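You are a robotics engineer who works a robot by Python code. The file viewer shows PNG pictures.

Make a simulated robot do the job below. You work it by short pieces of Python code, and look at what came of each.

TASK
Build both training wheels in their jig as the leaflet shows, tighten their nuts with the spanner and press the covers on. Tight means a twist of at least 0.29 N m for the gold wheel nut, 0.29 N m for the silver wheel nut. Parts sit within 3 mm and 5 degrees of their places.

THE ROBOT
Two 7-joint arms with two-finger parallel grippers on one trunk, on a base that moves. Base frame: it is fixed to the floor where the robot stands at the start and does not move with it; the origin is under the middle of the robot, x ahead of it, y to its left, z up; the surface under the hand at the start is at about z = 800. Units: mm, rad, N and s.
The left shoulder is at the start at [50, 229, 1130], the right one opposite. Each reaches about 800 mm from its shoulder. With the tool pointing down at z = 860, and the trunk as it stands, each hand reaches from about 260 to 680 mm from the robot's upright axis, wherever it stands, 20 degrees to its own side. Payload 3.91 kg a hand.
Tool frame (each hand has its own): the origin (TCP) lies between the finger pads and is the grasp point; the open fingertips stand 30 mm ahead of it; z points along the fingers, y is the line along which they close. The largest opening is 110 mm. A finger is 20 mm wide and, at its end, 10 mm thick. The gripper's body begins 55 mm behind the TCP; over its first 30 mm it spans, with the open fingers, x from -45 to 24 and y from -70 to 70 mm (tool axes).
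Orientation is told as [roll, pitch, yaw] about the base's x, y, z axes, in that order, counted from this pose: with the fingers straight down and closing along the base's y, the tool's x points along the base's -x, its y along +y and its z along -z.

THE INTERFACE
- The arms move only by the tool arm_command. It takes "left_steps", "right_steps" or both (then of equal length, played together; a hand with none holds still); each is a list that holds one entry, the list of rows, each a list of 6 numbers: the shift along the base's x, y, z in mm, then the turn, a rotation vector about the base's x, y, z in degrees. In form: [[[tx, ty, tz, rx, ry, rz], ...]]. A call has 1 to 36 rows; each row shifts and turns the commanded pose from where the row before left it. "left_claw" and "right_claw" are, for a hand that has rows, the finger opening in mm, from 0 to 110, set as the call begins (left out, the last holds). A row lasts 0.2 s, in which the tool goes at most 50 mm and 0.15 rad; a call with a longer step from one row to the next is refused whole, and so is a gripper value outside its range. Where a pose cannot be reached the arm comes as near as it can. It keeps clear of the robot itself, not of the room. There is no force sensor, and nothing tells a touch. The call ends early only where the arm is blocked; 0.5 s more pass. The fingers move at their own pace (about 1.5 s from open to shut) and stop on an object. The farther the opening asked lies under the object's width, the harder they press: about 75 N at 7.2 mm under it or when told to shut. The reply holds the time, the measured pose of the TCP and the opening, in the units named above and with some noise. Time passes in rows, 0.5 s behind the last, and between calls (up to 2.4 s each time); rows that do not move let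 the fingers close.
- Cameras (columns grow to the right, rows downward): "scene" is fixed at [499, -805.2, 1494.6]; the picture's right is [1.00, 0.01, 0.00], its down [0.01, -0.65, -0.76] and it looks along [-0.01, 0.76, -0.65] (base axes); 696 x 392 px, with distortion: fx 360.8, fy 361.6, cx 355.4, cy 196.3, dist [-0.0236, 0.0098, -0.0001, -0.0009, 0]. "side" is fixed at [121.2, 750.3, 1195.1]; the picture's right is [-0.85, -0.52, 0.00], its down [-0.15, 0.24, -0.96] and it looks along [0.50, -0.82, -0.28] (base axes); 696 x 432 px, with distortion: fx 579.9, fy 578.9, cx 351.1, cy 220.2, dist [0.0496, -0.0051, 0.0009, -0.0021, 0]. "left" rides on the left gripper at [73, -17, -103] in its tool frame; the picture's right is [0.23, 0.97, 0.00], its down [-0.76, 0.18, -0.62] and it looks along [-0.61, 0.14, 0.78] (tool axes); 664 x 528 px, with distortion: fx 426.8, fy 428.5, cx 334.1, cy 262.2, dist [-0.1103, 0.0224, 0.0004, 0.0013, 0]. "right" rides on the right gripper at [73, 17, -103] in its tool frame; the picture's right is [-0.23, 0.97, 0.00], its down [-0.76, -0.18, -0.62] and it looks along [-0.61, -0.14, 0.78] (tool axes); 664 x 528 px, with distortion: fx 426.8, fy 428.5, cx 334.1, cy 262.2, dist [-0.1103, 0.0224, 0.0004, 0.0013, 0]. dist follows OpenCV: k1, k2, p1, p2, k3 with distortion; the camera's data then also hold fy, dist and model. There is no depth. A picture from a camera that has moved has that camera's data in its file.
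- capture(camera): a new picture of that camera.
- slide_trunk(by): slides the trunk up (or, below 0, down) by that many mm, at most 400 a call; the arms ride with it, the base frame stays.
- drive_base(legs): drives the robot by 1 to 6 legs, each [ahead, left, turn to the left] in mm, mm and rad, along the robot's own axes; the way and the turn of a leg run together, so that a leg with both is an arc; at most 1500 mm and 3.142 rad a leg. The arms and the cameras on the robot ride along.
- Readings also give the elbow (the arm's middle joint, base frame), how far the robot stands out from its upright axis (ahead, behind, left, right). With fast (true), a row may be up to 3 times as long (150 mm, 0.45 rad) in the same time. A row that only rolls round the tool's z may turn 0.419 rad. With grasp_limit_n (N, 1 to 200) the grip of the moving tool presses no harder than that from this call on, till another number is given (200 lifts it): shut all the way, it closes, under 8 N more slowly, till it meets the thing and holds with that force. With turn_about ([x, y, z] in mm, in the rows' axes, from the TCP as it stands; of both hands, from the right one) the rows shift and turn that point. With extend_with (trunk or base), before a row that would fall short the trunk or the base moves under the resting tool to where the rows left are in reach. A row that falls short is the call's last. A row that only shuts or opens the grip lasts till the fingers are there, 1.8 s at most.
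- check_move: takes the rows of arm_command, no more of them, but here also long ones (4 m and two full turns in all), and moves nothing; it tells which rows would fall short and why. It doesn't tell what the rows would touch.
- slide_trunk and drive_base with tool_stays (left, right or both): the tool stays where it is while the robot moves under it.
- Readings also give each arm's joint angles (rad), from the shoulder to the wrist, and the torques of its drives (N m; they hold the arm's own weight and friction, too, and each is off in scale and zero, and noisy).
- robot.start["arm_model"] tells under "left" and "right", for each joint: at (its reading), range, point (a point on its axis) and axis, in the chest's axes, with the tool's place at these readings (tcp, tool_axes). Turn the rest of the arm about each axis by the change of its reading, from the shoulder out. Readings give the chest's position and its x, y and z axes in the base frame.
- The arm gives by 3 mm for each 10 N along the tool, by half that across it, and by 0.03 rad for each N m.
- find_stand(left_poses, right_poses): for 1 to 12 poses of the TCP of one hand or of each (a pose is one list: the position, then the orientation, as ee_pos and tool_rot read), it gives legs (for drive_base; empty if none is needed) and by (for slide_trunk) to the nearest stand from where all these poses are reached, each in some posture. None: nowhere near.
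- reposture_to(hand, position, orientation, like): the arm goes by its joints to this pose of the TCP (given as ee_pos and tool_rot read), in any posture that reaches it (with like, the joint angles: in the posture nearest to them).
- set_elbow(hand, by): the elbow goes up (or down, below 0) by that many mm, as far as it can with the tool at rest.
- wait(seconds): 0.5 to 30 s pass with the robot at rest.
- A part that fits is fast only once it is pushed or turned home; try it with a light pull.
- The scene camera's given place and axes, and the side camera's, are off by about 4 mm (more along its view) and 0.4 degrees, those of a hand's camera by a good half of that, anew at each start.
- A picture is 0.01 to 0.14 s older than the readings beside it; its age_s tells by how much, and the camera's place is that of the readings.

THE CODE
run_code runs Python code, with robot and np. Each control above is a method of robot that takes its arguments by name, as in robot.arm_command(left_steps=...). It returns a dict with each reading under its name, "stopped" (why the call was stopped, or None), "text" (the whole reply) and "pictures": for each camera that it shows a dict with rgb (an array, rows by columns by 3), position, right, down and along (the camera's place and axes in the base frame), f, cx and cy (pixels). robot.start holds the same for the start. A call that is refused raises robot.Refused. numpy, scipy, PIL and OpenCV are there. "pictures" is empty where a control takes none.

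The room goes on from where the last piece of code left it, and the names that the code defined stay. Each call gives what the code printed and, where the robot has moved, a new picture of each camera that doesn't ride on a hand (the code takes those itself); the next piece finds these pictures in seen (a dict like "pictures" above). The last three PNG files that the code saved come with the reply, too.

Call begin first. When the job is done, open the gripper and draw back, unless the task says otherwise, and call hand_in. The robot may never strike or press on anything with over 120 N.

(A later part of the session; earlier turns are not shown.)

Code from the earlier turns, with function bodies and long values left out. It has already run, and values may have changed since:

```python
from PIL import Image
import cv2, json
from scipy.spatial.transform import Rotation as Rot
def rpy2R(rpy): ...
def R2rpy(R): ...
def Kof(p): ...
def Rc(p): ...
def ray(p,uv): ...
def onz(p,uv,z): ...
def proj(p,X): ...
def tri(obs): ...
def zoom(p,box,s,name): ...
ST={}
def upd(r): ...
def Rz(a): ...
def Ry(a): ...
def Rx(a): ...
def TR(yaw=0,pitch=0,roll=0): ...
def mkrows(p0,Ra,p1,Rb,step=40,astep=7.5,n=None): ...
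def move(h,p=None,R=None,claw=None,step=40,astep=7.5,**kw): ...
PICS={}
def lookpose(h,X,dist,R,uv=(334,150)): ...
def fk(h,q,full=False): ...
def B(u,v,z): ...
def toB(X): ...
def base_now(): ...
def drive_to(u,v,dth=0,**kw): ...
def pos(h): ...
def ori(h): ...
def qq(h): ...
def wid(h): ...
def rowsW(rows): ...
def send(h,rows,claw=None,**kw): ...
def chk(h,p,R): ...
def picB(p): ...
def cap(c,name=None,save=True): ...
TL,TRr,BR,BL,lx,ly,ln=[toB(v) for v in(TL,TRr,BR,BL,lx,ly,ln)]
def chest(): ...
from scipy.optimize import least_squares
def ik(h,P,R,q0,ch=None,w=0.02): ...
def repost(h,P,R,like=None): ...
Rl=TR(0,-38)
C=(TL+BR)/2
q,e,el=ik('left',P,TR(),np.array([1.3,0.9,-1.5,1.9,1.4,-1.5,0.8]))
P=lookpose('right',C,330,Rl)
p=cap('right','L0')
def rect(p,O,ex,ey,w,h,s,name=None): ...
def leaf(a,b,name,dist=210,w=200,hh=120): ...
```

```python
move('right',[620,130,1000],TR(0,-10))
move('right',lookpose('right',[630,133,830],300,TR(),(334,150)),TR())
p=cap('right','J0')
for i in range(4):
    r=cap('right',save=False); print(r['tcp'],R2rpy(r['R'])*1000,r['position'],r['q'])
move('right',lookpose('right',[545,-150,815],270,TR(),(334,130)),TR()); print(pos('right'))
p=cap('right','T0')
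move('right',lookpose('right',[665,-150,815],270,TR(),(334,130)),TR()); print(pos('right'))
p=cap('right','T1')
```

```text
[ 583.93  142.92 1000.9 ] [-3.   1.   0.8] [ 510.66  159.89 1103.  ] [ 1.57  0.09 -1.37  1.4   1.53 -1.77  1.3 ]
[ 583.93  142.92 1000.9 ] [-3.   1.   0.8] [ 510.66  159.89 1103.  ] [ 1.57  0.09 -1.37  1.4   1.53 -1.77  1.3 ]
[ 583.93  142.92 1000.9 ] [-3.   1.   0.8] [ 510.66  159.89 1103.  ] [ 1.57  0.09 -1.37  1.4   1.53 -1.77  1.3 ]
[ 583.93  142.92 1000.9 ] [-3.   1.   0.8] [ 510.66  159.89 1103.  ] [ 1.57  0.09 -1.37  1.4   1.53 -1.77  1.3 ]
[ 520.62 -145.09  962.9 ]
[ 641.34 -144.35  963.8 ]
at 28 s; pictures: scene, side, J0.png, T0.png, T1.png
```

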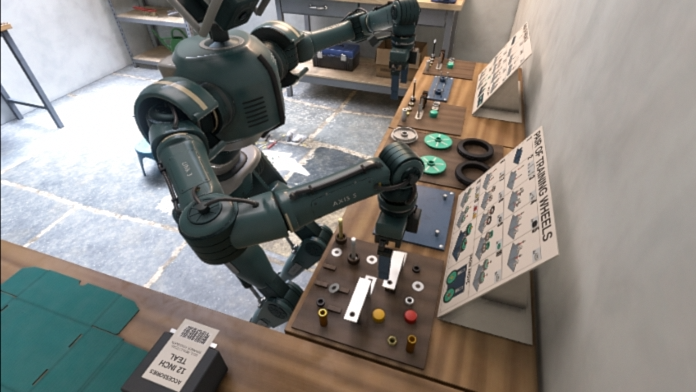

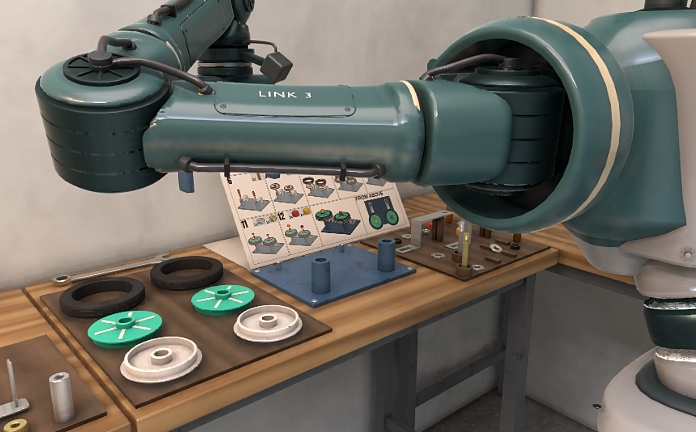

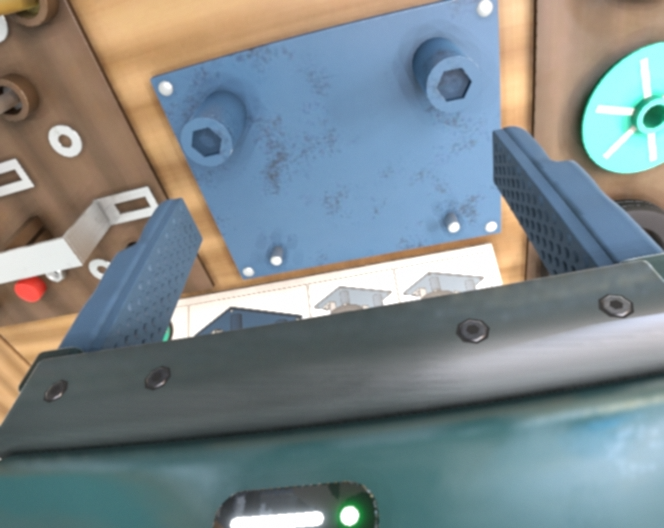

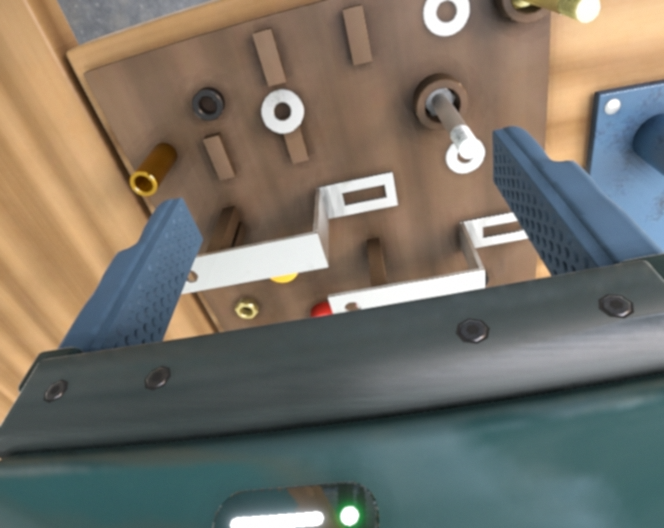

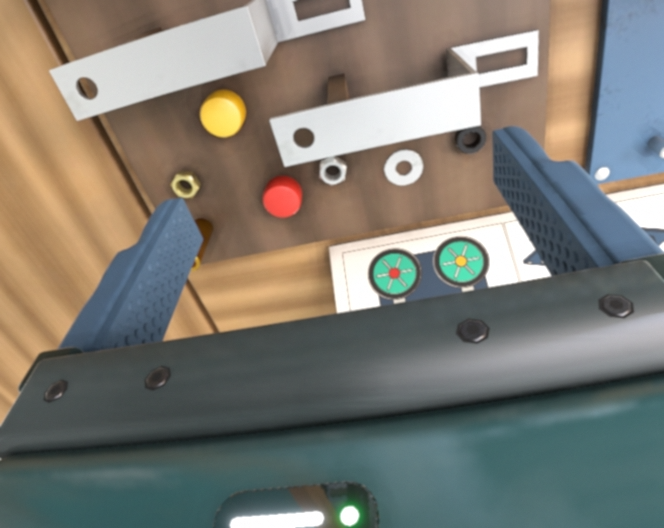

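```python
for nm,X,yaw,d in[('T2',[560,-190,815],45,260),('T3',[560,-130,815],90,260),('T4',[540,-140,815],-50,260)]:
    P=lookpose('right',X,d,TR(yaw),(334,130)); print(P,chk('right',P,TR(yaw)))
    move('right',P,TR(yaw)); cap('right',nm); print(qq('right'))
for k,p in PICS.items():
    print(k,p['R'].T@(p['position']-p['tcp']),1000*Rot.from_matrix(p['R'].T@Rc(p)).as_rotvec())
```

```text
[ 542.67 -201.63  953.7 ] every row is in reach
move err right [-0.19  0.02 -3.  ] [-0.16 -0.32 -0.09]
[ 1.41  1.15 -1.32  1.96  1.54 -1.68  0.01]
[ 555.97 -150.48  953.7 ] every row is in reach
[ 1.43  0.99 -1.34  1.92  1.54 -1.71 -0.65]
[ 529.92 -121.73  953.7 ] every row is in reach
[ 1.39  0.97 -1.32  2.03  1.53 -1.71  1.93]
L0 [  73.65   16.12 -102.47] [-480.3  -602.17 1721.56]
L1 [  74.47   17.7  -102.94] [-480.02 -602.01 1724.46]
L2 [  72.52   14.67 -102.77] [-480.28 -601.84 1723.11]
L3 [  71.53   16.   -103.36] [-480.64 -599.87 1722.05]
J0 [  73.35   16.73 -102.08] [-477.43 -604.95 1722.43]
T0 [  73.18   18.46 -102.85] [-476.71 -602.   1722.02]
T1 [  72.36   17.21 -101.8 ] [-477.06 -600.48 1722.58]
T2 [  73.24   16.16 -102.65] [-478.41 -600.24 1723.44]
T3 [  73.16   16.31 -102.25] [-476.76 -601.9  1723.73]
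T4 [  72.97   17.99 -101.39] [-477.57 -604.52 1724.43]
at 35 s; pictures: scene, side, T2.png, T3.png, T4.png
```

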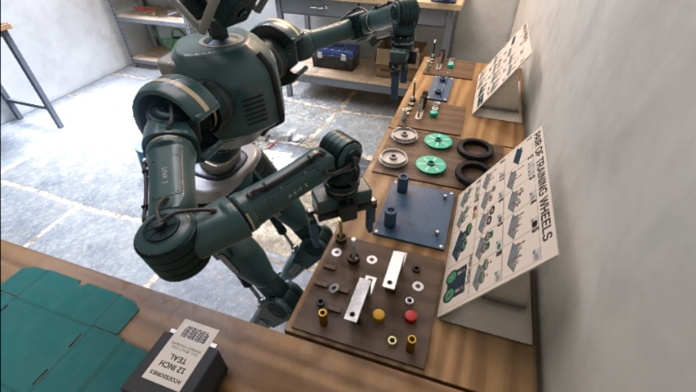

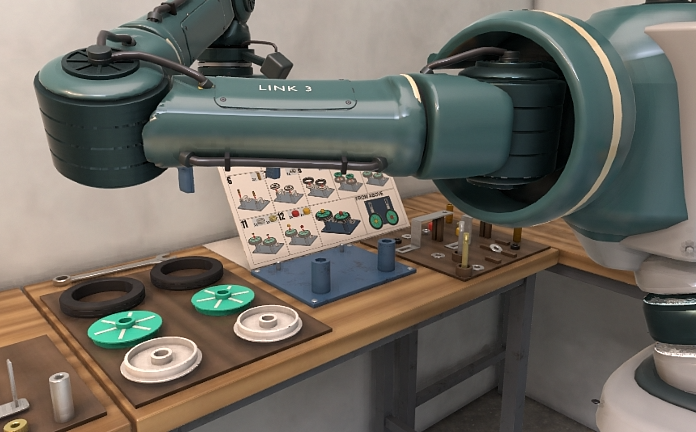

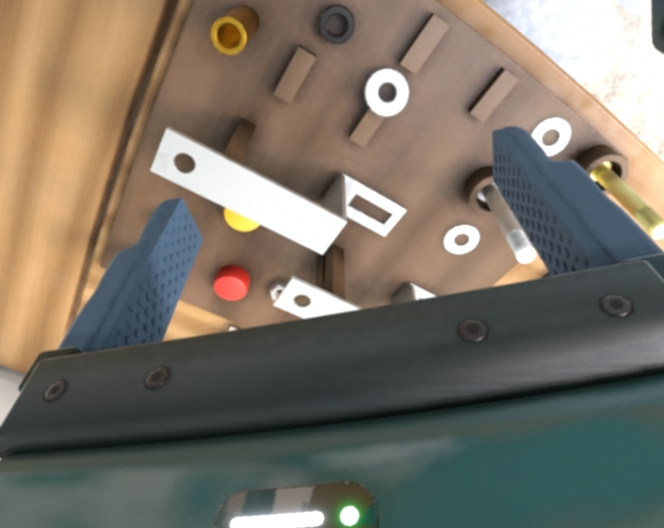

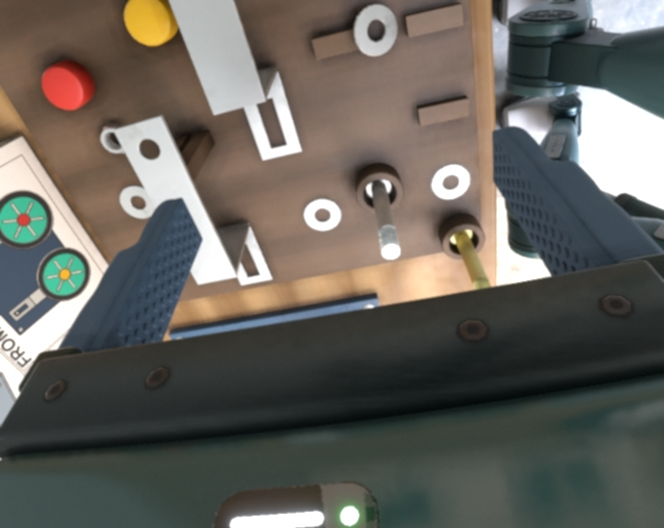

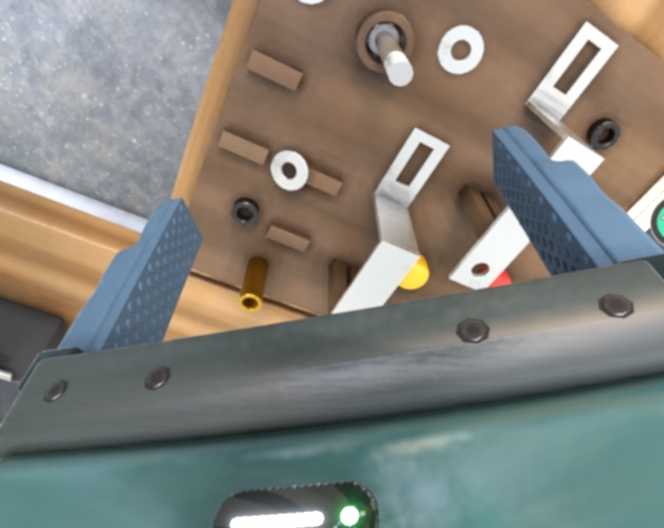

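```python
def camtool(h):
    p=cap(h,save=False); return p
for i in range(4):
    upd(robot.wait(seconds=0.5)); p=cap('right',save=False); print(p['tcp'],p['position'],Rot.from_matrix(Rc(p)).as_rotvec()*1000)
for d in([0,0,0],[0,0,0],[1,0,0],[1,0,0],[0,1,0],[0,0,1],[0.3,0,0],[0.3,0,0],[-2.6,-1,-1],[0,0,0]):
    send('right',[d+[0,0,0]]); p=cap('right',save=False); print(d,p['tcp'],p['position'],Rot.from_matrix(Rc(p)).as_rotvec()*1000,ST['time_s'])
```

```text
[ 531.16 -123.24  954.2 ] [ 496.91  -56.6  1056.9 ] [2414.19  574.85  199.29]
[ 531.16 -123.24  954.2 ] [ 496.82  -56.63 1056.9 ] [2413.99  575.51  199.53]
[ 531.19 -123.33  954.2 ] [ 496.85  -56.73 1056.9 ] [2414.    575.45  199.51]
[ 531.19 -123.33  954.2 ] [ 496.85  -56.73 1056.9 ] [2414.    575.45  199.51]
[0, 0, 0] [ 531.19 -123.33  954.2 ] [ 496.82  -56.63 1056.9 ] [2414.    575.45  199.51] 37.7
[0, 0, 0] [ 531.19 -123.33  954.2 ] [ 496.82  -56.63 1056.9 ] [2413.98  575.57  199.51] 38.0
[1, 0, 0] [ 532.16 -124.07  952.8 ] [ 498.87  -57.13 1056.1 ] [2413.62  574.6   198.55] 38.5
[1, 0, 0] [ 533.64 -124.75  953.  ] [ 499.92  -56.48 1055.8 ] [2414.36  574.48  197.65] 39.0
[0, 1, 0] [ 533.19 -122.06  953.  ] [ 499.61  -56.16 1057.  ] [2412.97  573.33  199.45] 39.4
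[0, 0, 1] [ 532.82 -121.55  954.6 ] [ 499.28  -53.85 1057.2 ] [2413.42  570.92  197.54] 40.0
[0.3, 0, 0] [ 532.88 -121.42  953.3 ] [ 499.29  -56.16 1056.8 ] [2412.27  572.27  197.19] 40.5
[0.3, 0, 0] [ 532.76 -121.36  953.2 ] [ 499.19  -56.19 1056.7 ] [2412.26  572.51  197.21] 40.8
[-2.6, -1, -1] [ 531.13 -123.14  952.2 ] [ 497.54  -56.61 1055.6 ] [2413.94  573.78  196.5 ] 41.5
[0, 0, 0] [ 531.22 -123.11  952.7 ] [ 497.73  -56.55 1056.1 ] [2414.02  573.78  196.07] 41.8
at 42 s; pictures: scene, side
```

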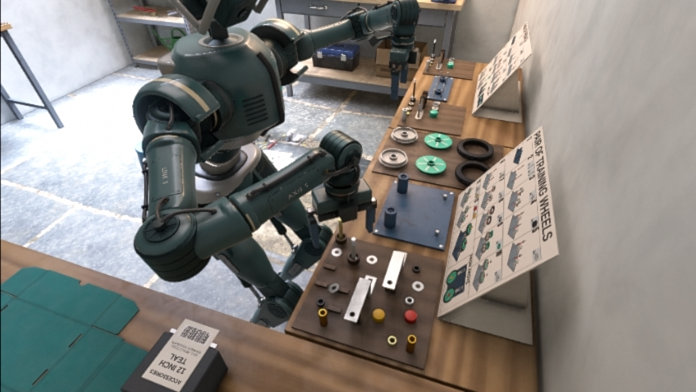

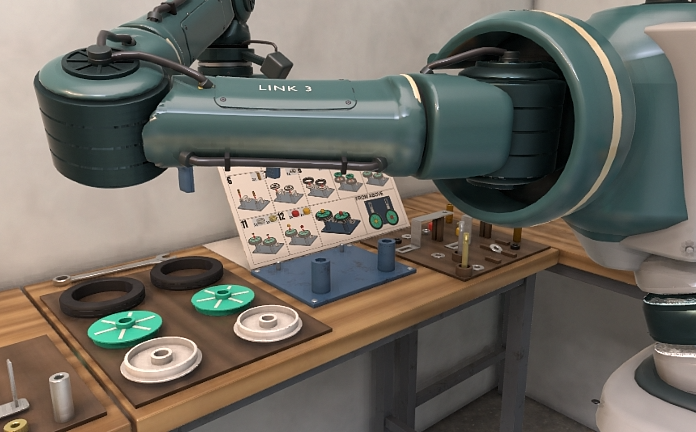

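```python
obs={
'wA':{'T0':(447,13),'T2':(551,137),'T3':(451,182)},
'wB':{'T0':(465,156),'T2':(461,239),'T3':(322,215),'T4':(461,49)},
'wC':{'T0':(283,111),'T2':(387,92),'T3':(375,29),'T4':(289,171)},
'wD':{'T1':(403,168),'T3':(138,202)},
'sp1':{'T0':(208,104),'T2':(336,24),'T4':(245,211)},
'sp2':{'T1':(470,140),'T4':(603,134)},
'sl1':{'T0':(144,183),'T2':(229,36),'T4':(251,301)},
'boltS':{'T0':(470,149),'T2':(527,256),'T3':(391,252),'T4':(400,74)},
'boltG':{'T0':(588,9),'T2':(664,229)},
'h1':{'T1':(87,88),'T2':(184,161),'T0':(191,277)},
'h2':{'T1':(304,137),'T2':(302,300),'T3':(149,149),'T4':(480,269)},
'red':{'T1':(283,199),'T2':(231,285),'T3':(65,87)},
'yel':{'T1':(222,115),'T3':(149,21)},
'nutS':{'T1':(333,171),'T3':(113,139)},
}
F={}
for k,o in obs.items():
    X,res=tri([(PICS[n],uv) for n,uv in o.items()]); F[k]=X; print(k,X,res)
print('nutG',onz(PICS['T1'],(185,186),812))
print('posts',onz(PICS['J0'],(206,142),865),onz(PICS['J0'],(454,85),865))
def top(p,c,half,z,s,name=None,grid=10):
    # plan view: up = +u, left = +v
    O=np.array([c[0]+half,c[1]+half,z]); im=rect(p,O,np.array([0,-1,0.]),np.array([-1,0,0.]),2*half,2*half,s).copy()
    if grid:
        for a in np.arange(np.ceil((c[0]-half)/grid)*grid,c[0]+half,grid):
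            y=int((O[0]-a)*s); cv2.line(im,(0,y),(8,y),(255,255,0),1); cv2.putText(im,str(int(a)),(10,y+4),0,0.4,(255,255,0),1)
        for b in np.arange(np.ceil((c[1]-half)/grid)*grid,c[1]+half,grid):
            x=int((O[1]-b)*s); cv2.line(im,(x,0),(x,8),(255,255,0),1); cv2.putText(im,str(int(b)),(x-12,20),0,0.4,(255,255,0),1)
    if name: Image.fromarray(im).save(name)
    return im
def sheet(ims,name,cols=3):
    h=max(i.shape[0] for i in ims);w=max(i.shape[1] for i in ims);rows=(len(ims)+cols-1)//cols
    o=np.zeros((rows*h,min(cols,len(ims))*w,3),'u1')
    for i,m in enumerate(ims): o[i//cols*h:i//cols*h+m.shape[0],i%cols*w:i%cols*w+m.shape[1]]=m
    Image.fromarray(o).save(name)
sheet([top(PICS[n],F['wC'],35,808,7) for n in('T0','T2','T3','T4')],'a.png',2)
```

```text
wA [492.92 -74.09 802.03] [array([-1.5, -1.7]), array([-0.5,  0.7]), array([-0.6,  1.1])]
wB [583.31 -69.09 801.7 ] [array([-0.8, -0.4]), array([-0.1,  0.8]), array([-0.1,  0.1]), array([-0.2, -0.7])]
wC [ 526.39 -178.64  806.7 ] [array([-1.9,  0.6]), array([-1.3,  0.6]), array([0.3, 1.9]), array([-0.5, -1.6])]
wD [ 704.28 -111.03  803.61] [array([-0.1,  1.1]), array([ 1.1, -0.2])]
sp1 [ 511.39 -221.64  804.89] [array([-0.1,  0. ]), array([-0.4,  0.7]), array([-0.4, -0.4])]
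sp2 [691.64 -66.14 806.11] [array([-0.3, -0.2]), array([ 0.4, -0. ])]
sl1 [ 536.57 -264.08  842.23] [array([0.3, 0. ]), array([-1.1,  1.5]), array([-1.1, -0.6])]
boltS [540.93 -83.93 878.12] [array([-2.3,  0.1]), array([-0.5,  1. ]), array([-0.4,  1. ]), array([-1.2, -2.4])]
boltG [488.65 -31.82 876.87] [array([-0.8, -2.5]), array([-0.9,  1.9])]
h1 [ 596.66 -257.09  859.61] [array([0.6, 1.3]), array([0.9, 2.6]), array([-2.1, -1.9])]
h2 [ 648.13 -161.31  858.53] [array([-0.1,  2.3]), array([-0.2,  0.4]), array([1.8, 0.2]), array([-1. , -0.6])]
red [ 706.32 -195.26  809.13] [array([-0.1,  1.3]), array([-0.1,  0.1]), array([ 1.9, -0.2])]
yel [ 639.97 -213.52  812.61] [array([-0.1,  1.8]), array([ 2.1, -0. ])]
nutS [ 695.67 -157.44  805.88] [array([-0.3,  2.2]), array([ 2.5, -0.2])]
nutG [ 678.56 -255.97  812.  ]
posts [589.96  62.13 865.  ] [589.68 207.53 865.  ]
at 42 s; pictures: a.png
```

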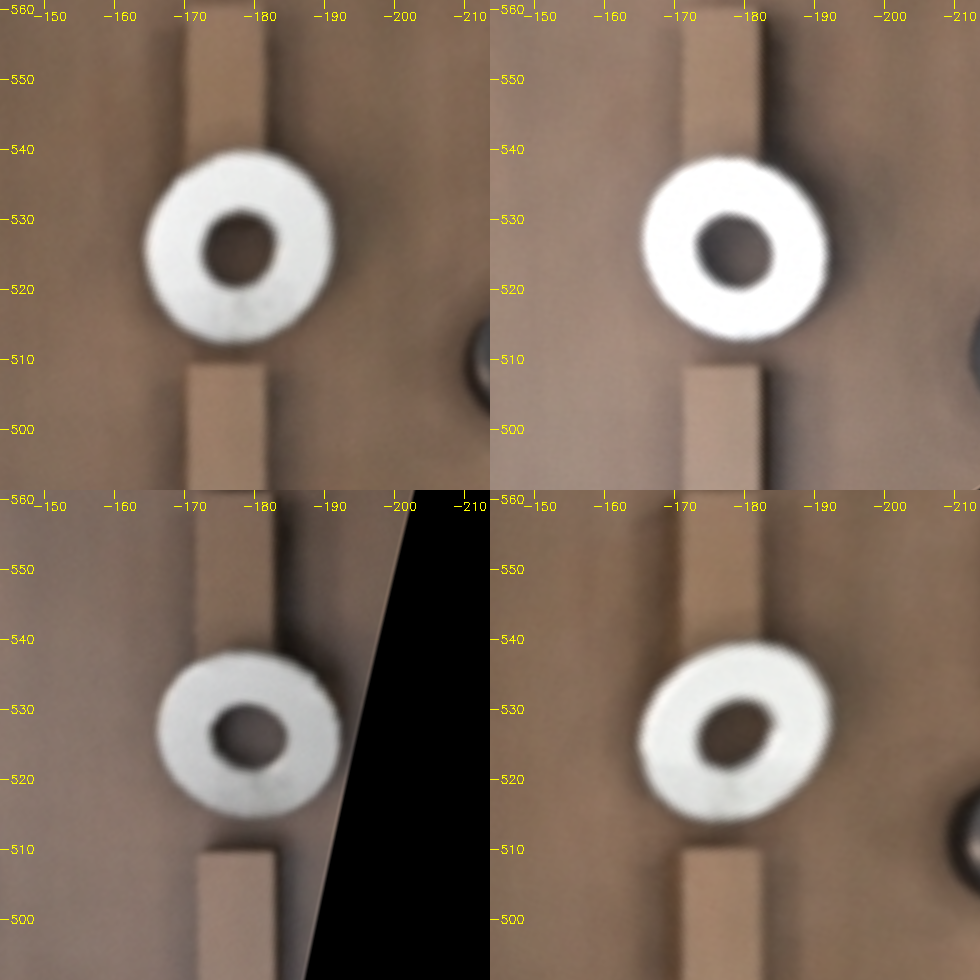

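```python
CAL={'right':[],'left':[]}
def calshots(h,X,views):
    for yaw,pit,rol,d,uv in views:
        R=TR(yaw,pit,rol); P=lookpose(h,X,d,R,uv)
        if P[2]<935: P[2]=935
        t=chk(h,P,R)
        if 'every row' not in t: print('skip',yaw,pit,rol,t[:100]); continue
        move(h,P,R); upd(robot.wait(seconds=0.5)); CAL[h].append(cap(h,save=False))
X=[560,-80,802]
calshots('right',X,[(-80,0,0,270,(334,140)),(-80,15,0,270,(300,170)),(-40,0,15,270,(380,170)),(-40,20,0,260,(334,170)),(0,20,0,260,(334,200)),(0,0,0,300,(334,180)),(0,-15,0,280,(334,150)),(0,10,-20,280,(300,180)),(0,10,20,280,(380,180)),(40,10,0,270,(334,180)),(80,15,0,260,(334,180)),(80,-10,0,290,(334,150)),(120,0,0,270,(334,160)),(120,15,0,270,(334,200)),(160,10,0,270,(334,180)),(160,0,0,300,(334,140))])
print(len(CAL['right']),qq('right'))
sheet([cv2.resize(p['rgb'][:330],None,fx=0.5,fy=0.5) for p in CAL['right']],'a.png',4)
```

```text
move err right [ 2.32  4.06 -2.05] [-0.39  0.38  0.16]
16 [ 1.61  0.8  -1.53  1.76  1.61 -1.63 -1.84]
at 71 s; pictures: scene, side, a.png
```

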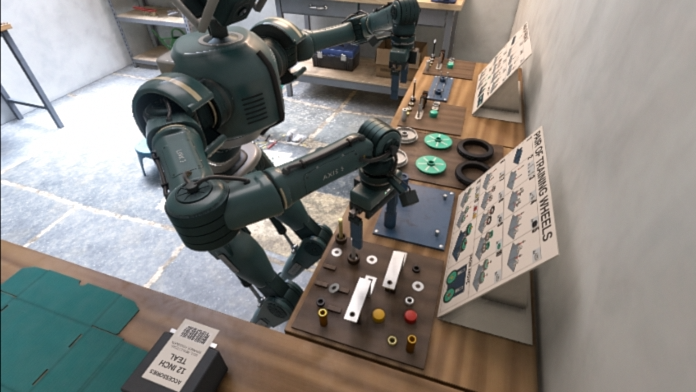

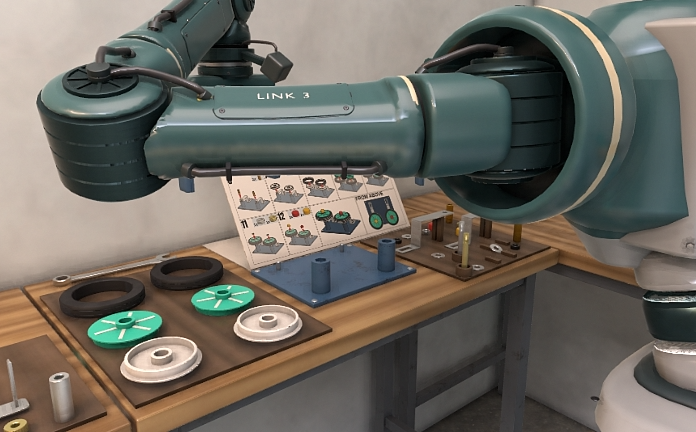

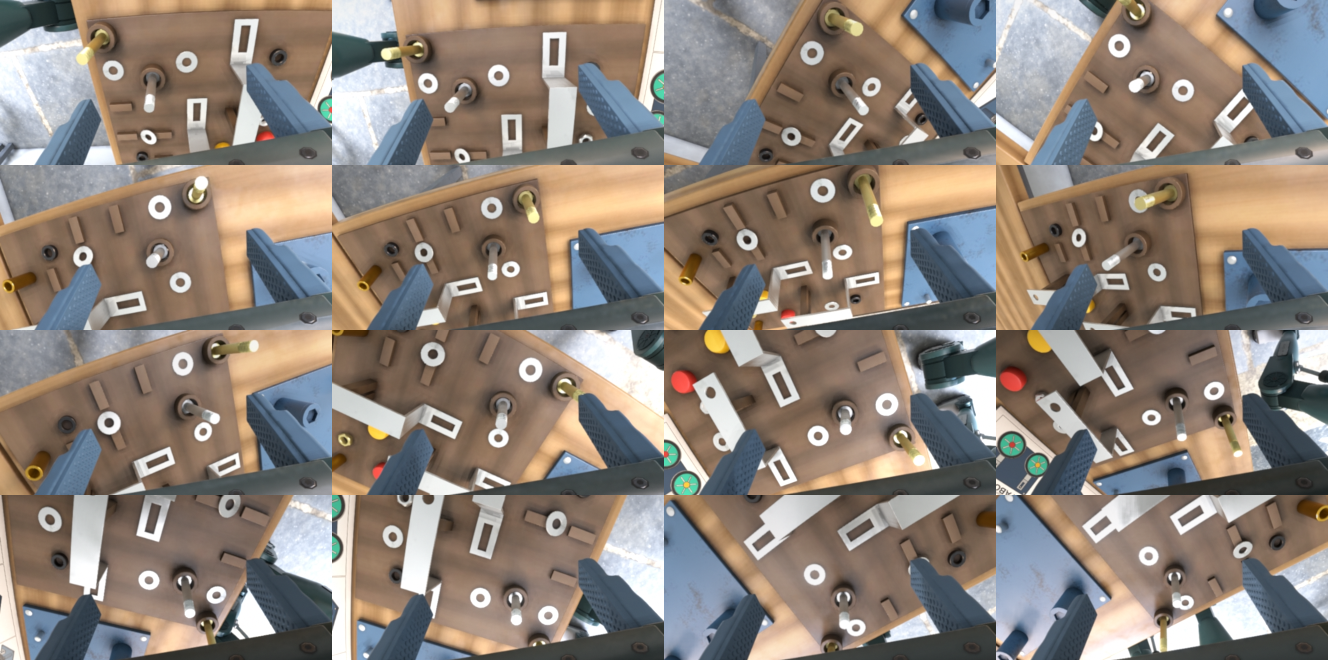

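```python
from scipy.ndimage import map_coordinates, gaussian_filter1d
def gray(p,ch=None):
    a=p['rgb'].astype('f4')
    return a.mean(2) if ch is None else a@np.array(ch,'f4')
def samp(p,g,X):
    uv=proj(p,X.reshape(-1,3)); return map_coordinates(g,[uv[:,1],uv[:,0]],order=3,mode='nearest').reshape(X.shape[:-1]),uv.reshape(X.shape[:-1]+(2,))
def circ(p,c,r,pol,sr=2.5,ch=None,arc=None,fixr=False,n=72,it=2,minstr=0.3):
    """fit horizontal circle at height c[2]; pol=+1: brighter outside"""
    g=gray(p,ch); c=np.array(c,float); r=float(r)
    th=np.linspace(0,2*np.pi,n,endpoint=False) if arc is None else np.radians(np.concatenate([np.arange(a,b,4.) for a,b in arc]))
    D=np.c_[np.cos(th),np.sin(th),0*th]
    for k in range(it):
        s=sr if k==0 else min(sr,1.2)
        t=np.arange(-s,s+0.01,0.05)
        v,uv=samp(p,g,c+(r+t)[None,:,None]*D[:,None,:])
        dv=pol*gaussian_filter1d(v,4,axis=1,order=1,mode='nearest'); j=dv.argmax(1); st=dv.max(1)
        inside=(uv[:,len(t)//2,0]>2)&(uv[:,len(t)//2,0]<p['rgb'].shape[1]-3)&(uv[:,len(t)//2,1]>2)&(uv[:,len(t)//2,1]<p['rgb'].shape[0]-3)
        ok=(j>1)&(j<len(t)-2)&(st>minstr*np.percentile(st,75))&inside
        if ok.sum()<6: return None
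        Q=(c+(r+t[j])[:,None]*D)[ok,:2]
        f=lambda x:np.hypot(*(Q-x[:2]).T)-(r if fixr else x[2])
        so=least_squares(f,np.r_[c[:2],r],loss='cauchy',f_scale=0.15)
        c[:2]=so.x[:2]; r=r if fixr else so.x[2]
    return dict(c=c,r=r,inl=(np.abs(so.fun)<0.3).sum()/len(th),rms=np.sqrt(np.median(so.fun**2)),pts=Q)
pl=CAL['right']+[PICS[k] for k in('T0','T1','T2','T3','T4')]
OB=[]
for i,p in enumerate(pl):
    for k in('wA','wB','wD'):
        c=F[k].copy();c[2]=802
        uv=proj(p,c)
        if not(10<uv[0]<654 and 10<uv[1]<290): continue
        a=circ(p,c,12.7,-1,3)
        if a and a['inl']>0.7:
            b=circ(p,a['c'],5.7,1,1.5)
            OB.append((i,k,proj(p,a['c']))); print(i,k,a['c'],round(a['r'],2),round(a['inl'],2),None if b is None else (b['c'][:2]-a['c'][:2],round(b['r'],2)))
```

```text
0 wA [491.5  -76.81 802.  ] 13.07 1.0 (array([-0.06,  0.06]), np.float64(5.48))
0 wB [581.9  -71.31 802.  ] 13.1 0.99 (array([-0.01,  0.08]), np.float64(5.44))
1 wA [492.65 -74.67 802.  ] 13.04 1.0 (array([0.01, 0.07]), np.float64(5.48))
1 wB [582.88 -69.11 802.  ] 12.98 1.0 (array([ 0.02, -0.06]), np.float64(5.52))
2 wA [494.22 -75.3  802.  ] 13.04 0.99 (array([-0.03,  0.05]), np.float64(5.51))
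2 wB [584.49 -70.21 802.  ] 13.15 0.96 (array([-0.01,  0.  ]), np.float64(5.44))
3 wA [492.83 -73.98 802.  ] 12.94 1.0 (array([-0.01, -0.02]), np.float64(5.53))
3 wB [582.92 -68.76 802.  ] 12.98 1.0 (array([-0.01,  0.08]), np.float64(5.5))
4 wA [490.94 -75.48 802.  ] 12.97 1.0 (array([-0.05, -0.02]), np.float64(5.58))
4 wB [581.11 -70.19 802.  ] 13.04 0.97 (array([-0.03,  0.03]), np.float64(5.53))
5 wA [493.55 -76.54 802.  ] 13.02 0.97 (array([-0.08, -0.01]), np.float64(5.47))
5 wB [583.72 -71.47 802.  ] 13.19 0.9 (array([-0.05,  0.06]), np.float64(5.33))
6 wA [494.26 -75.54 802.  ] 13.09 1.0 (array([-0.06,  0.01]), np.float64(5.43))
6 wB [584.41 -70.52 802.  ] 13.15 0.89 (array([-0.01, -0.02]), np.float64(5.34))
7 wA [492.88 -78.78 802.  ] 13.25 0.78 (array([1.18, 0.98]), np.float64(6.63))
7 wB [584.07 -73.33 802.  ] 13.3 0.86 (array([ 0.01, -0.23]), np.float64(5.41))
8 wA [492.76 -73.33 802.  ] 13.01 1.0 (array([-0.05, -0.05]), np.float64(5.55))
8 wB [582.93 -68.2  802.  ] 13.06 0.99 (array([-0.04,  0.01]), np.float64(5.44))
9 wA [491.17 -76.72 802.  ] 12.95 1.0 (array([ 0.05, -0.02]), np.float64(5.55))
9 wB [581.34 -71.37 802.  ] 13.12 0.89 (array([-0.04, -0.02]), np.float64(5.44))
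10 wA [492.92 -75.43 802.  ] 13.05 1.0 (array([-0.02, -0.03]), np.float64(5.53))
10 wB [583.29 -70.2  802.  ] 13.08 1.0 (array([-0.01,  0.  ]), np.float64(5.53))
11 wA [493.14 -72.76 802.  ] 13.02 1.0 (array([ 0.04, -0.01]), np.float64(5.51))
11 wB [583.38 -67.53 802.  ] 13.08 1.0 (array([-0.05, -0.05]), np.float64(5.43))
12 wA [493.54 -75.77 802.  ] 12.94 1.0 (array([-0.08, -0.06]), np.float64(5.48))
12 wB [583.28 -70.36 802.  ] 13.01 1.0 (array([-0.01, -0.07]), np.float64(5.52))
12 wD [ 705.91 -111.37  802.  ] 13.07 1.0 (array([ 0.01, -0.05]), np.float64(5.46))
13 wA [493.53 -76.68 802.  ] 13.1 1.0 (array([-0.01,  0.02]), np.float64(5.44))
13 wB [583.89 -71.2  802.  ] 13.09 1.0 (array([ 0.07, -0.02]), np.float64(5.5))
13 wD [ 707.22 -112.29  802.  ] 13.21 1.0 (array([0.04, 0.01]), np.float64(5.4))
14 wA [494.14 -74.48 802.  ] 13.01 0.86 (array([0.04, 0.  ]), np.float64(5.43))
14 wB [584.25 -69.14 802.  ] 13.03 1.0 (array([-0.04, -0.03]), np.float64(5.57))
15 wB [581.76 -70.54 802.  ] 13.03 1.0 (array([0.  , 0.03]), np.float64(5.48))
16 wB [583.03 -68.53 802.  ] 13.09 0.82 (array([-0.66,  0.49]), np.float64(5.98))
17 wD [ 704.15 -110.45  802.  ] 13.08 0.96 (array([-0.07,  0.02]), np.float64(5.39))
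18 wA [492.8  -74.51 802.  ] 12.99 0.72 (array([0.01, 0.05]), np.float64(5.45))
18 wB [582.77 -69.34 802.  ] 13.14 1.0 (array([-0.04, -0.02]), np.float64(5.28))
19 wA [492.82 -74.86 802.  ] 13.08 1.0 (array([ 0.02, -0.05]), np.float64(5.45))
19 wB [583.13 -69.34 802.  ] 13.08 1.0 (array([-0.07, -0.07]), np.float64(5.46))
20 wB [583.54 -69.89 802.  ] 12.97 1.0 (array([-0.02,  0.02]), np.float64(5.47))
at 71 s; pictures: none, as the robot has not moved
```

```python
NOM={}
def nominal(h,pl):
    t=np.mean([p['R'].T@(p['position']-p['tcp']) for p in pl],0)
    Rm=Rot.from_matrix([p['R'].T@Rc(p) for p in pl]).mean().as_matrix()
    NOM[h]=(t,Rm); print(t,np.std([p['R'].T@(p['position']-p['tcp']) for p in pl],0),Rm.T)
nominal('right',pl+[PICS[k] for k in('L0','L1','L2','L3','J0')])
def toolpose(h,p,w=0.5):
    t,Rm=NOM[h]; R1=Rot.from_matrix(Rc(p)@Rm.T); R2=Rot.from_matrix(p['R'])
    R=Rot.concatenate([R1,R2]).mean(weights=[w,1-w]).as_matrix()
    return w*(p['position']-R@t)+(1-w)*p['tcp'],R
def withcam(p,P,R,t,Rm):
    q=dict(p); C=R@Rm; q['position']=P+R@t; q['right'],q['down'],q['along']=C.T; return q
def BA(h,pl,OB,F0,w=0.5,sp=0.45,sr=0.0013,verbose=True):
    ks=sorted({k for _,k,_ in OB}); n=len(pl); tp=[toolpose(h,p,w) for p in pl]; t0,Rm0=NOM[h]
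    def un(x):
        return t0+x[:3],Rot.from_rotvec(x[3:6]/1000).as_matrix()@Rm0,x[6:6+3*len(ks)].reshape(-1,3),x[6+3*len(ks):].reshape(n,6)
    def f(x):
        t,Rm,X,d=un(x)
        cs=[withcam(pl[i],tp[i][0]+d[i,:3],Rot.from_rotvec(d[i,3:]/1000).as_matrix()@tp[i][1],t,Rm) for i in range(n)]
        r=[(proj(cs[i],X[ks.index(k)])-uv)/0.2 for i,k,uv in OB]
        return np.r_[np.concatenate(r),(d[:,:3]/sp).ravel(),(d[:,3:]/1000/sr).ravel(),x[:3]/2,x[3:6]/4]
    x0=np.r_[np.zeros(6),np.concatenate([F0[k] for k in ks]),np.zeros(6*n)]
    s=least_squares(f,x0,loss='soft_l1',f_scale=2.5); t,Rm,X,d=un(s.x)
    cov=np.linalg.inv(s.jac.T@s.jac)
    if verbose: print('w',w,'cost',round(s.cost,1),'he',s.x[:6],'+-',np.sqrt(np.diag(cov))[:6],'dstd',d.std(0),dict(zip(ks,X)))
    return t,Rm,dict(zip(ks,X)),d
OB=[o for o in OB if o[0]!=7 or o[1]!='wA']
for w in(0.001,0.5,0.999): res=BA('right',pl,OB,F,w)
```

```text
[  72.82   16.77 -102.57] [1.02 0.98 0.67] [[-0.23  0.97  0.  ]
 [-0.76 -0.18 -0.62]
 [-0.61 -0.14  0.78]]
w 0.001 cost 37.2 he [ 0.26 -1.13 -4.07 -3.85 -1.04 -3.72] +- [0.68 0.58 0.87 1.86 2.21 2.43] dstd [0.43 0.5  0.31 0.49 0.52 0.42] {'wA': array([492.65, -75.12, 807.48]), 'wB': array([582.38, -69.61, 807.4 ]), 'wD': array([ 703.55, -110.63,  809.15])}
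w 0.5 cost 20.3 he [-0.35 -1.12 -3.22 -3.4  -0.6  -2.55] +- [0.66 0.57 0.85 1.84 2.19 2.38] dstd [0.37 0.23 0.24 0.27 0.48 0.36] {'wA': array([493.14, -75.36, 807.55]), 'wB': array([582.49, -69.98, 807.53]), 'wD': array([ 703.53, -110.8 ,  808.7 ])}
w 0.999 cost 38.8 he [-1.06 -1.05 -2.17 -2.89 -0.22 -1.12] +- [0.67 0.57 0.87 1.84 2.2  2.38] dstd [0.54 0.5  0.26 0.55 0.61 0.4 ] {'wA': array([493.71, -75.65, 807.6 ]), 'wB': array([582.6 , -70.42, 807.64]), 'wD': array([ 703.52, -110.98,  807.99])}
at 71 s; pictures: none, as the robot has not moved
```

```python
t,Rm,Fc,d=BA('right',pl,OB,F,0.5)
HE={'right':(t,Rm)}
def fix(p,h):
    P,R=toolpose(h,p.get('raw',p)); q=withcam(p,P,R,*HE[h]); q['raw']=p.get('raw',p); q['P']=P; q['Rt']=R; q['h']=h; return q
def toolcam(p):
    return withcam(p,np.zeros(3),np.eye(3),*HE[p['h']])
def grip(h,w,n=1,**kw):
    return send(h,[[0]*6]*n,claw=w,**kw)
move('right',[560,-60,1000],TR(80))
move('right',[700,30,1060],TR(0,-30))
FP=[]
for w in(110,60,30,10,0):
    grip('right',w); p=fix(cap('right',save=False),'right'); FP.append(p); print(p['w'])
ims=[]
for p in FP[1:]:
    im=cv2.resize(p['rgb'][100:340,200:500],None,fx=2.2,fy=2.2,interpolation=cv2.INTER_CUBIC)
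    for sx in(-10,10):
        for sy in(-1,1):
            uv=(proj(toolcam(p),[sx,sy*p['w']/2,30])-[200,100]+0.5)*2.2-0.5
            cv2.circle(im,tuple(np.round(uv).astype(int)),2,(255,0,0),-1)
    ims.append(im)
sheet(ims,'a.png',2)
```

```text
w 0.5 cost 20.3 he [-0.35 -1.12 -3.22 -3.4  -0.6  -2.55] +- [0.66 0.57 0.85 1.84 2.19 2.38] dstd [0.37 0.23 0.24 0.27 0.48 0.36] {'wA': array([493.14, -75.36, 807.55]), 'wB': array([582.49, -69.98, 807.53]), 'wD': array([ 703.53, -110.8 ,  808.7 ])}
move err right [-1.23  2.79  0.2 ] [ 0.2   0.15 -0.01]
109.9
59.6
29.7
9.5
0.0
at 79 s; pictures: scene, side, a.png
```

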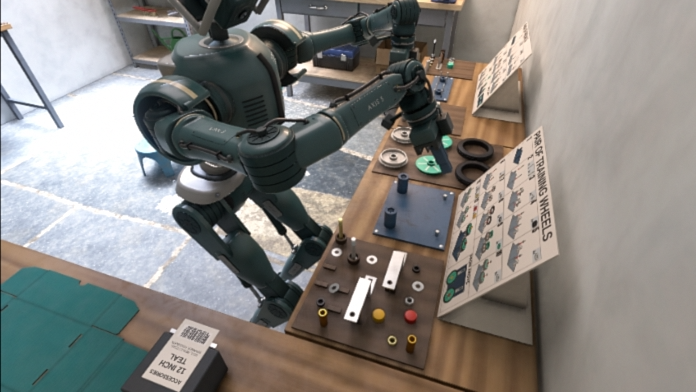

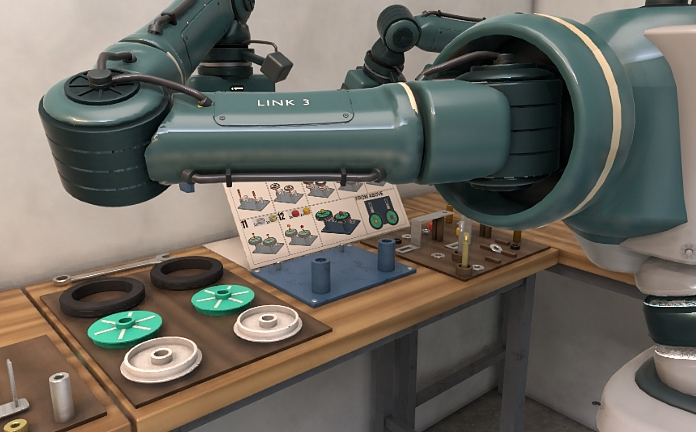

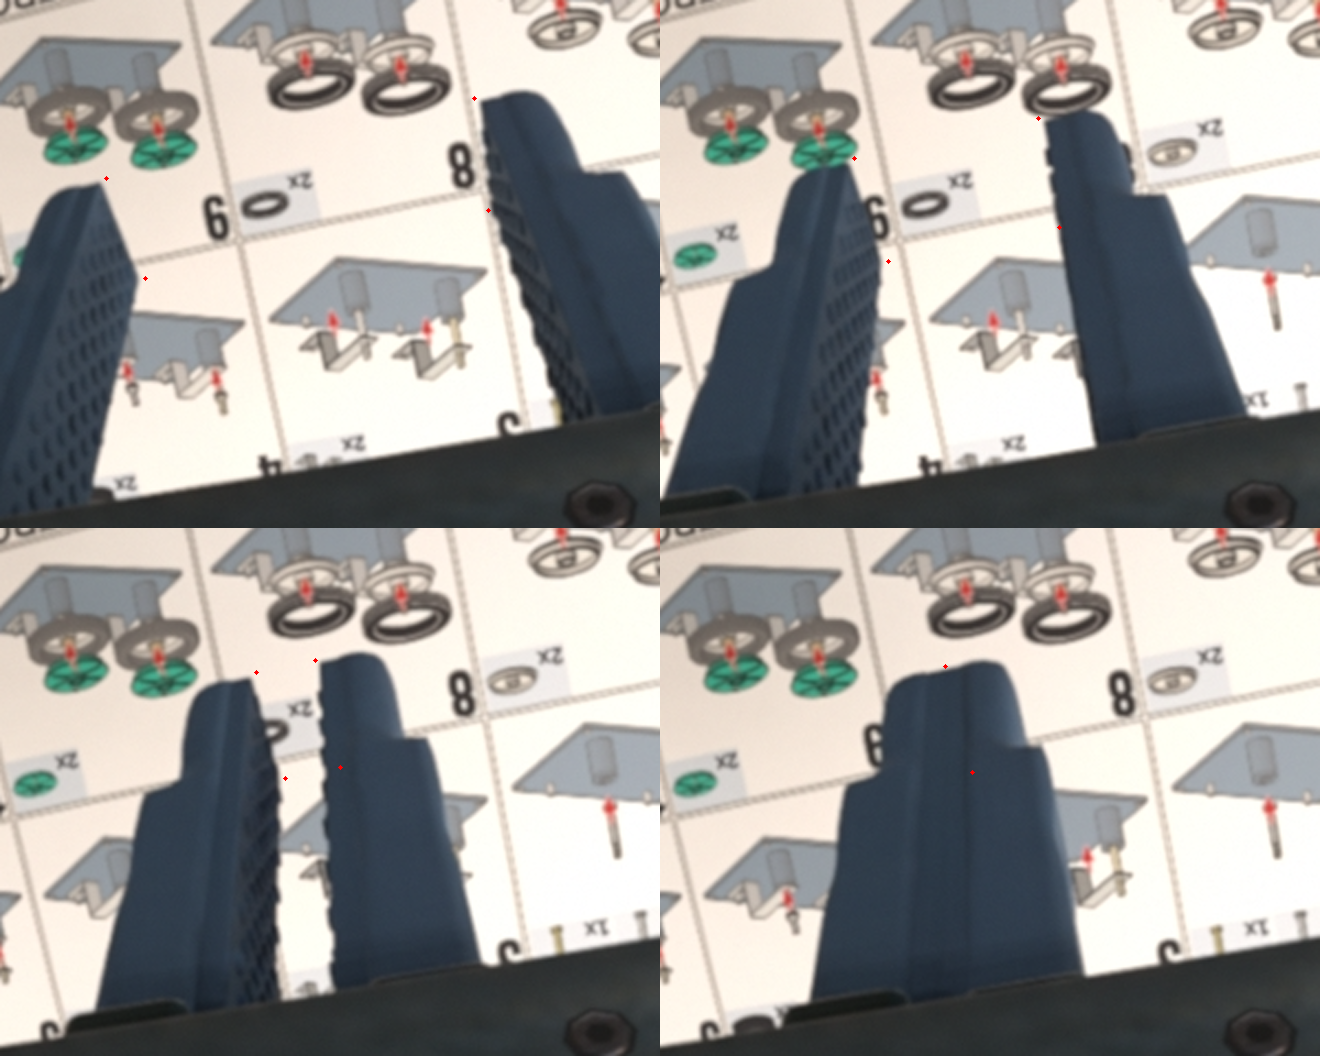

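```python
def shot(h,name=None,settle=True):
    if settle: upd(robot.wait(seconds=0.5))
    p=fix(cap(h,save=False),h)
    if name: PICS[name]=p
    return p
def view(h,X,yaw,pit=0,d=220,uv=(334,130),rol=0,zmin=None,name=None):
    R=TR(yaw,pit,rol); P=lookpose(h,X,d,R,uv)
    if zmin and P[2]<zmin: P[2]=zmin
    move(h,P,R); return shot(h,name)
grip('right',110)
move('right',[600,60,1000],TR())
JR=[view('right',[592,60,865],y,pt,d) for y,pt,d in[(0,15,190),(0,-10,190),(70,10,190),(130,10,190),(-60,10,190)]]
JL=[view('right',[592,208,865],y,pt,d) for y,pt,d in[(-50,10,190),(0,15,190),(0,-10,190),(70,10,190),(130,10,190)]]
sheet([top(p,[592,60],22,868,7.5) for p in JR]+[top(p,[592,208],22,868,7.5) for p in JL],'a.png',4)
```

```text
move err right [-7.42 11.69 -0.1 ] [  0.08   0.12 -56.47]
move err right [ -10.  -137.7   -0.3] [  0.01   0.12 -66.53]
move err right [ -23.53 -150.51    1.39] [  -5.13   -3.01 -116.44]
move err right [   8.22 -150.51   -2.02] [  20.26   12.69 -115.17]
at 107 s; pictures: scene, side, a.png
```

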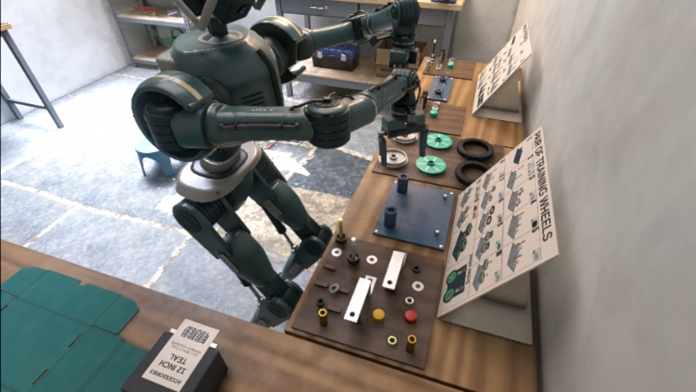

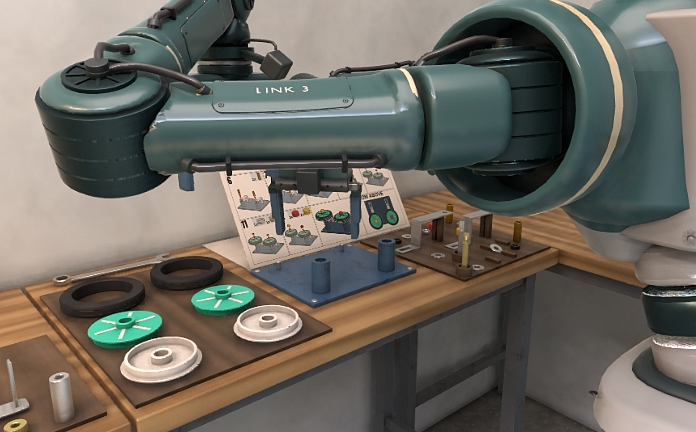

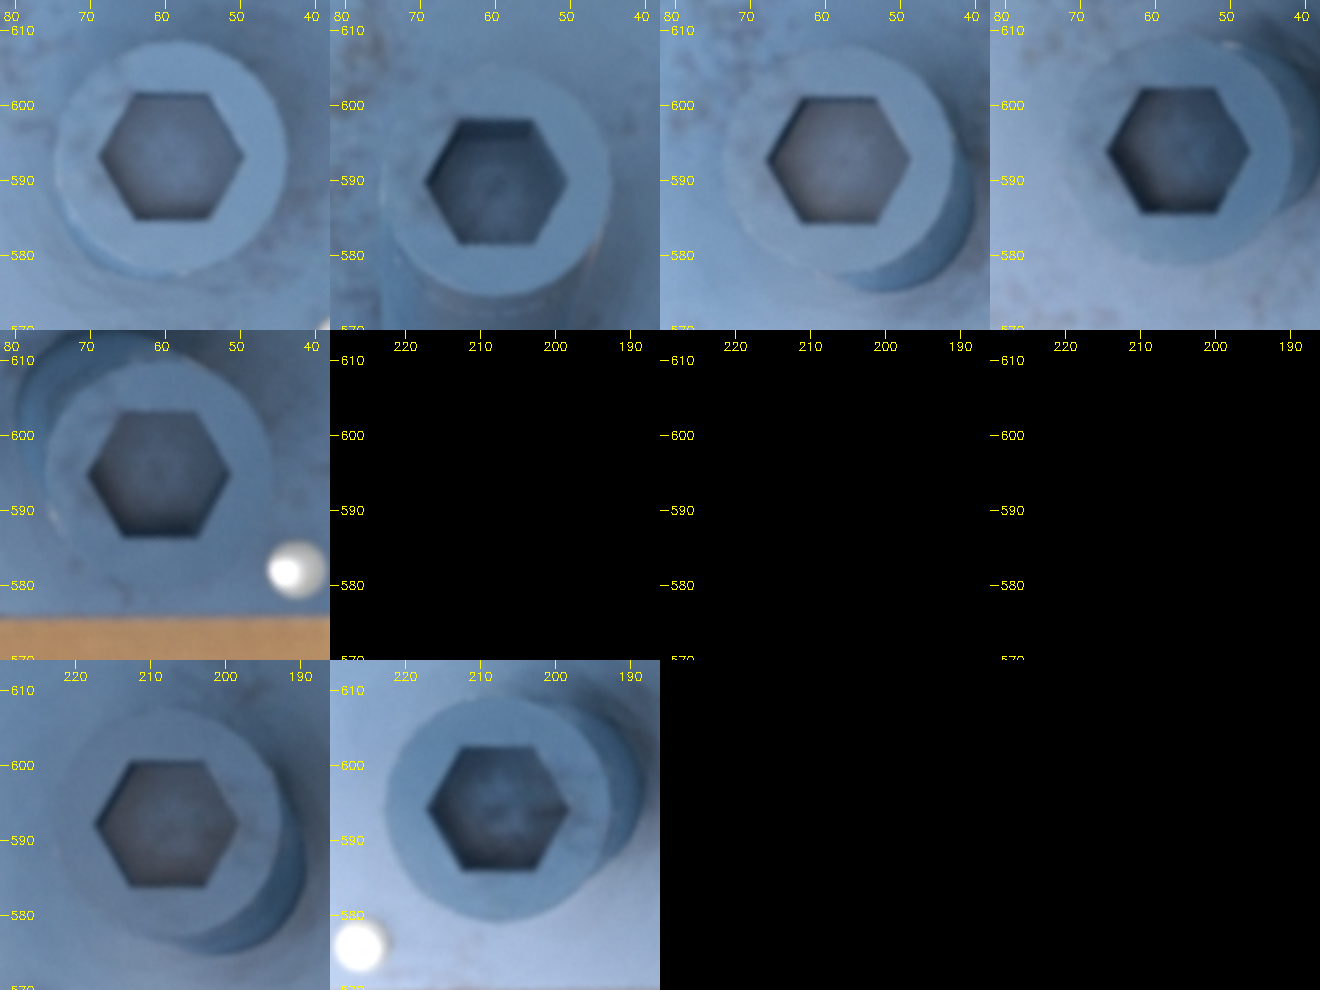

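```python
class Bad(Exception): pass
def move(h,p=None,R=None,claw=None,step=40,astep=7.5,tol=6,**kw):
    p0,Ra=pos(h),ori(h)
    p=p0 if p is None else np.array(p,float); R=Ra if R is None else R
    # split into roll about the tool's z and a swing
    D=Ra.T@R; tw=np.degrees(np.arctan2(D[1,0]-D[0,1],D[0,0]+D[1,1]))
    sg=1 if h=='right' else -1
    j7=qq(h)[6]+sg*np.radians(tw)
    rows=None
    if abs(j7)>2.95 and abs(tw)>60:
        tw2=tw-360*np.sign(tw); Sw=Rot.from_matrix(R@(Ra@Rz(tw)).T).as_rotvec()
        n=int(max(np.ceil(np.linalg.norm(p-p0)/step),np.ceil(abs(tw2)/astep)+3)); rows=[];Rp=Ra
        for i in range(1,n+1):
            Rn=Rot.from_rotvec(Sw*i/n).as_matrix()@Ra@Rz(tw2*i/n)
            rows.append(list(np.r_[(p-p0)/n,np.degrees(Rot.from_matrix(Rn@Rp.T).as_rotvec())]));Rp=Rn
    else: rows=mkrows(p0,Ra,p,R,step,astep)
    r=send(h,rows,claw,**kw)
    e=pos(h)-p; ea=np.degrees(Rot.from_matrix(ori(h)@R.T).as_rotvec())
    if np.linalg.norm(e)>3.5 or np.linalg.norm(ea)>1.5: print('move err',h,e,ea)
    if r['stopped'] or np.linalg.norm(e)>tol or np.linalg.norm(ea)>3: print(r['text'][-400:]); raise Bad('move')
    return r
def hexfit(p,c,af,ang,pol,sr=2.0,ch=None,sides=range(6),fixaf=False):
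    """ang: direction (deg) of a flat's normal"""
    g=gray(p,ch); c=np.array(c,float)
    for k in range(3):
        s=sr if k==0 else 0.9; t=np.arange(-s,s+0.01,0.05); Q=[];I=[]
        for i in sides:
            a=np.radians(ang+60*i); nn=np.array([np.cos(a),np.sin(a),0]); tt=np.array([-nn[1],nn[0],0])
            al=np.linspace(-0.2,0.2,9)*af
            X=c+al[:,None,None]*tt+(af/2+t)[None,:,None]*nn
            v,_=samp(p,g,X); dv=gaussian_filter1d(v,4,axis=1,order=1,mode='nearest'); dv=np.abs(dv) if pol==0 else pol*dv; j=dv.argmax(1)
            for m in range(9):
                if 1<j[m]<len(t)-2: Q.append(X[m,j[m],:2]);I.append(i)
        Q=np.array(Q);I=np.array(I)
        def f(x):
            a=np.radians(x[3]+60*I); return (Q[:,0]-x[0])*np.cos(a)+(Q[:,1]-x[1])*np.sin(a)-(af if fixaf else x[2])/2
        so=least_squares(f,[c[0],c[1],af,ang],loss='cauchy',f_scale=0.12); c[:2]=so.x[:2];af=af if fixaf else so.x[2];ang=so.x[3]
    return dict(c=c,af=af,ang=ang,inl=(np.abs(so.fun)<0.25).mean())
ob=[]
for p,c in zip(JR,[(593.2,59.2),(589.8,59.8),(592.6,58.3),(594,56.8),(594.8,60.9)]):
    a=hexfit(p,[*c,868],16.6,0,1); print(a); ob.append((p,proj(p,a['c'])))
print(tri(ob))
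print(qq('right'))
JL=JL[3:]+[view('right',[592,208,860],y,pt,d) for y,pt,d in[(-50,10,190),(0,15,190),(0,-10,190),(130,10,190)]]
```

```text
{'c': array([593.16,  59.18, 868.  ]), 'af': np.float64(17.139043927145803), 'ang': np.float64(-0.2799443668255093), 'inl': np.float64(1.0)}
{'c': array([589.75,  59.88, 868.  ]), 'af': np.float64(16.79898091321959), 'ang': np.float64(-0.11404036940891177), 'inl': np.float64(1.0)}
{'c': array([592.64,  58.24, 868.  ]), 'af': np.float64(17.039579588567257), 'ang': np.float64(-0.08644798119146527), 'inl': np.float64(1.0)}
{'c': array([593.93,  56.92, 868.  ]), 'af': np.float64(16.894218788049862), 'ang': np.float64(0.3492694296853647), 'inl': np.float64(1.0)}
{'c': array([594.82,  60.81, 868.  ]), 'af': np.float64(16.918998932808964), 'ang': np.float64(0.3289330931378867), 'inl': np.float64(1.0)}
(array([593.68,  59.01, 860.93]), [array([ 0.7, -0.6]), array([-0.6, -0.4]), array([-0.5, -0.5]), array([-1. ,  1.3]), array([1.1, 0.6])])
[ 1.59 -0.23 -1.65  1.12  1.48 -1.61 -0.93]
at 121 s; pictures: scene, side
```

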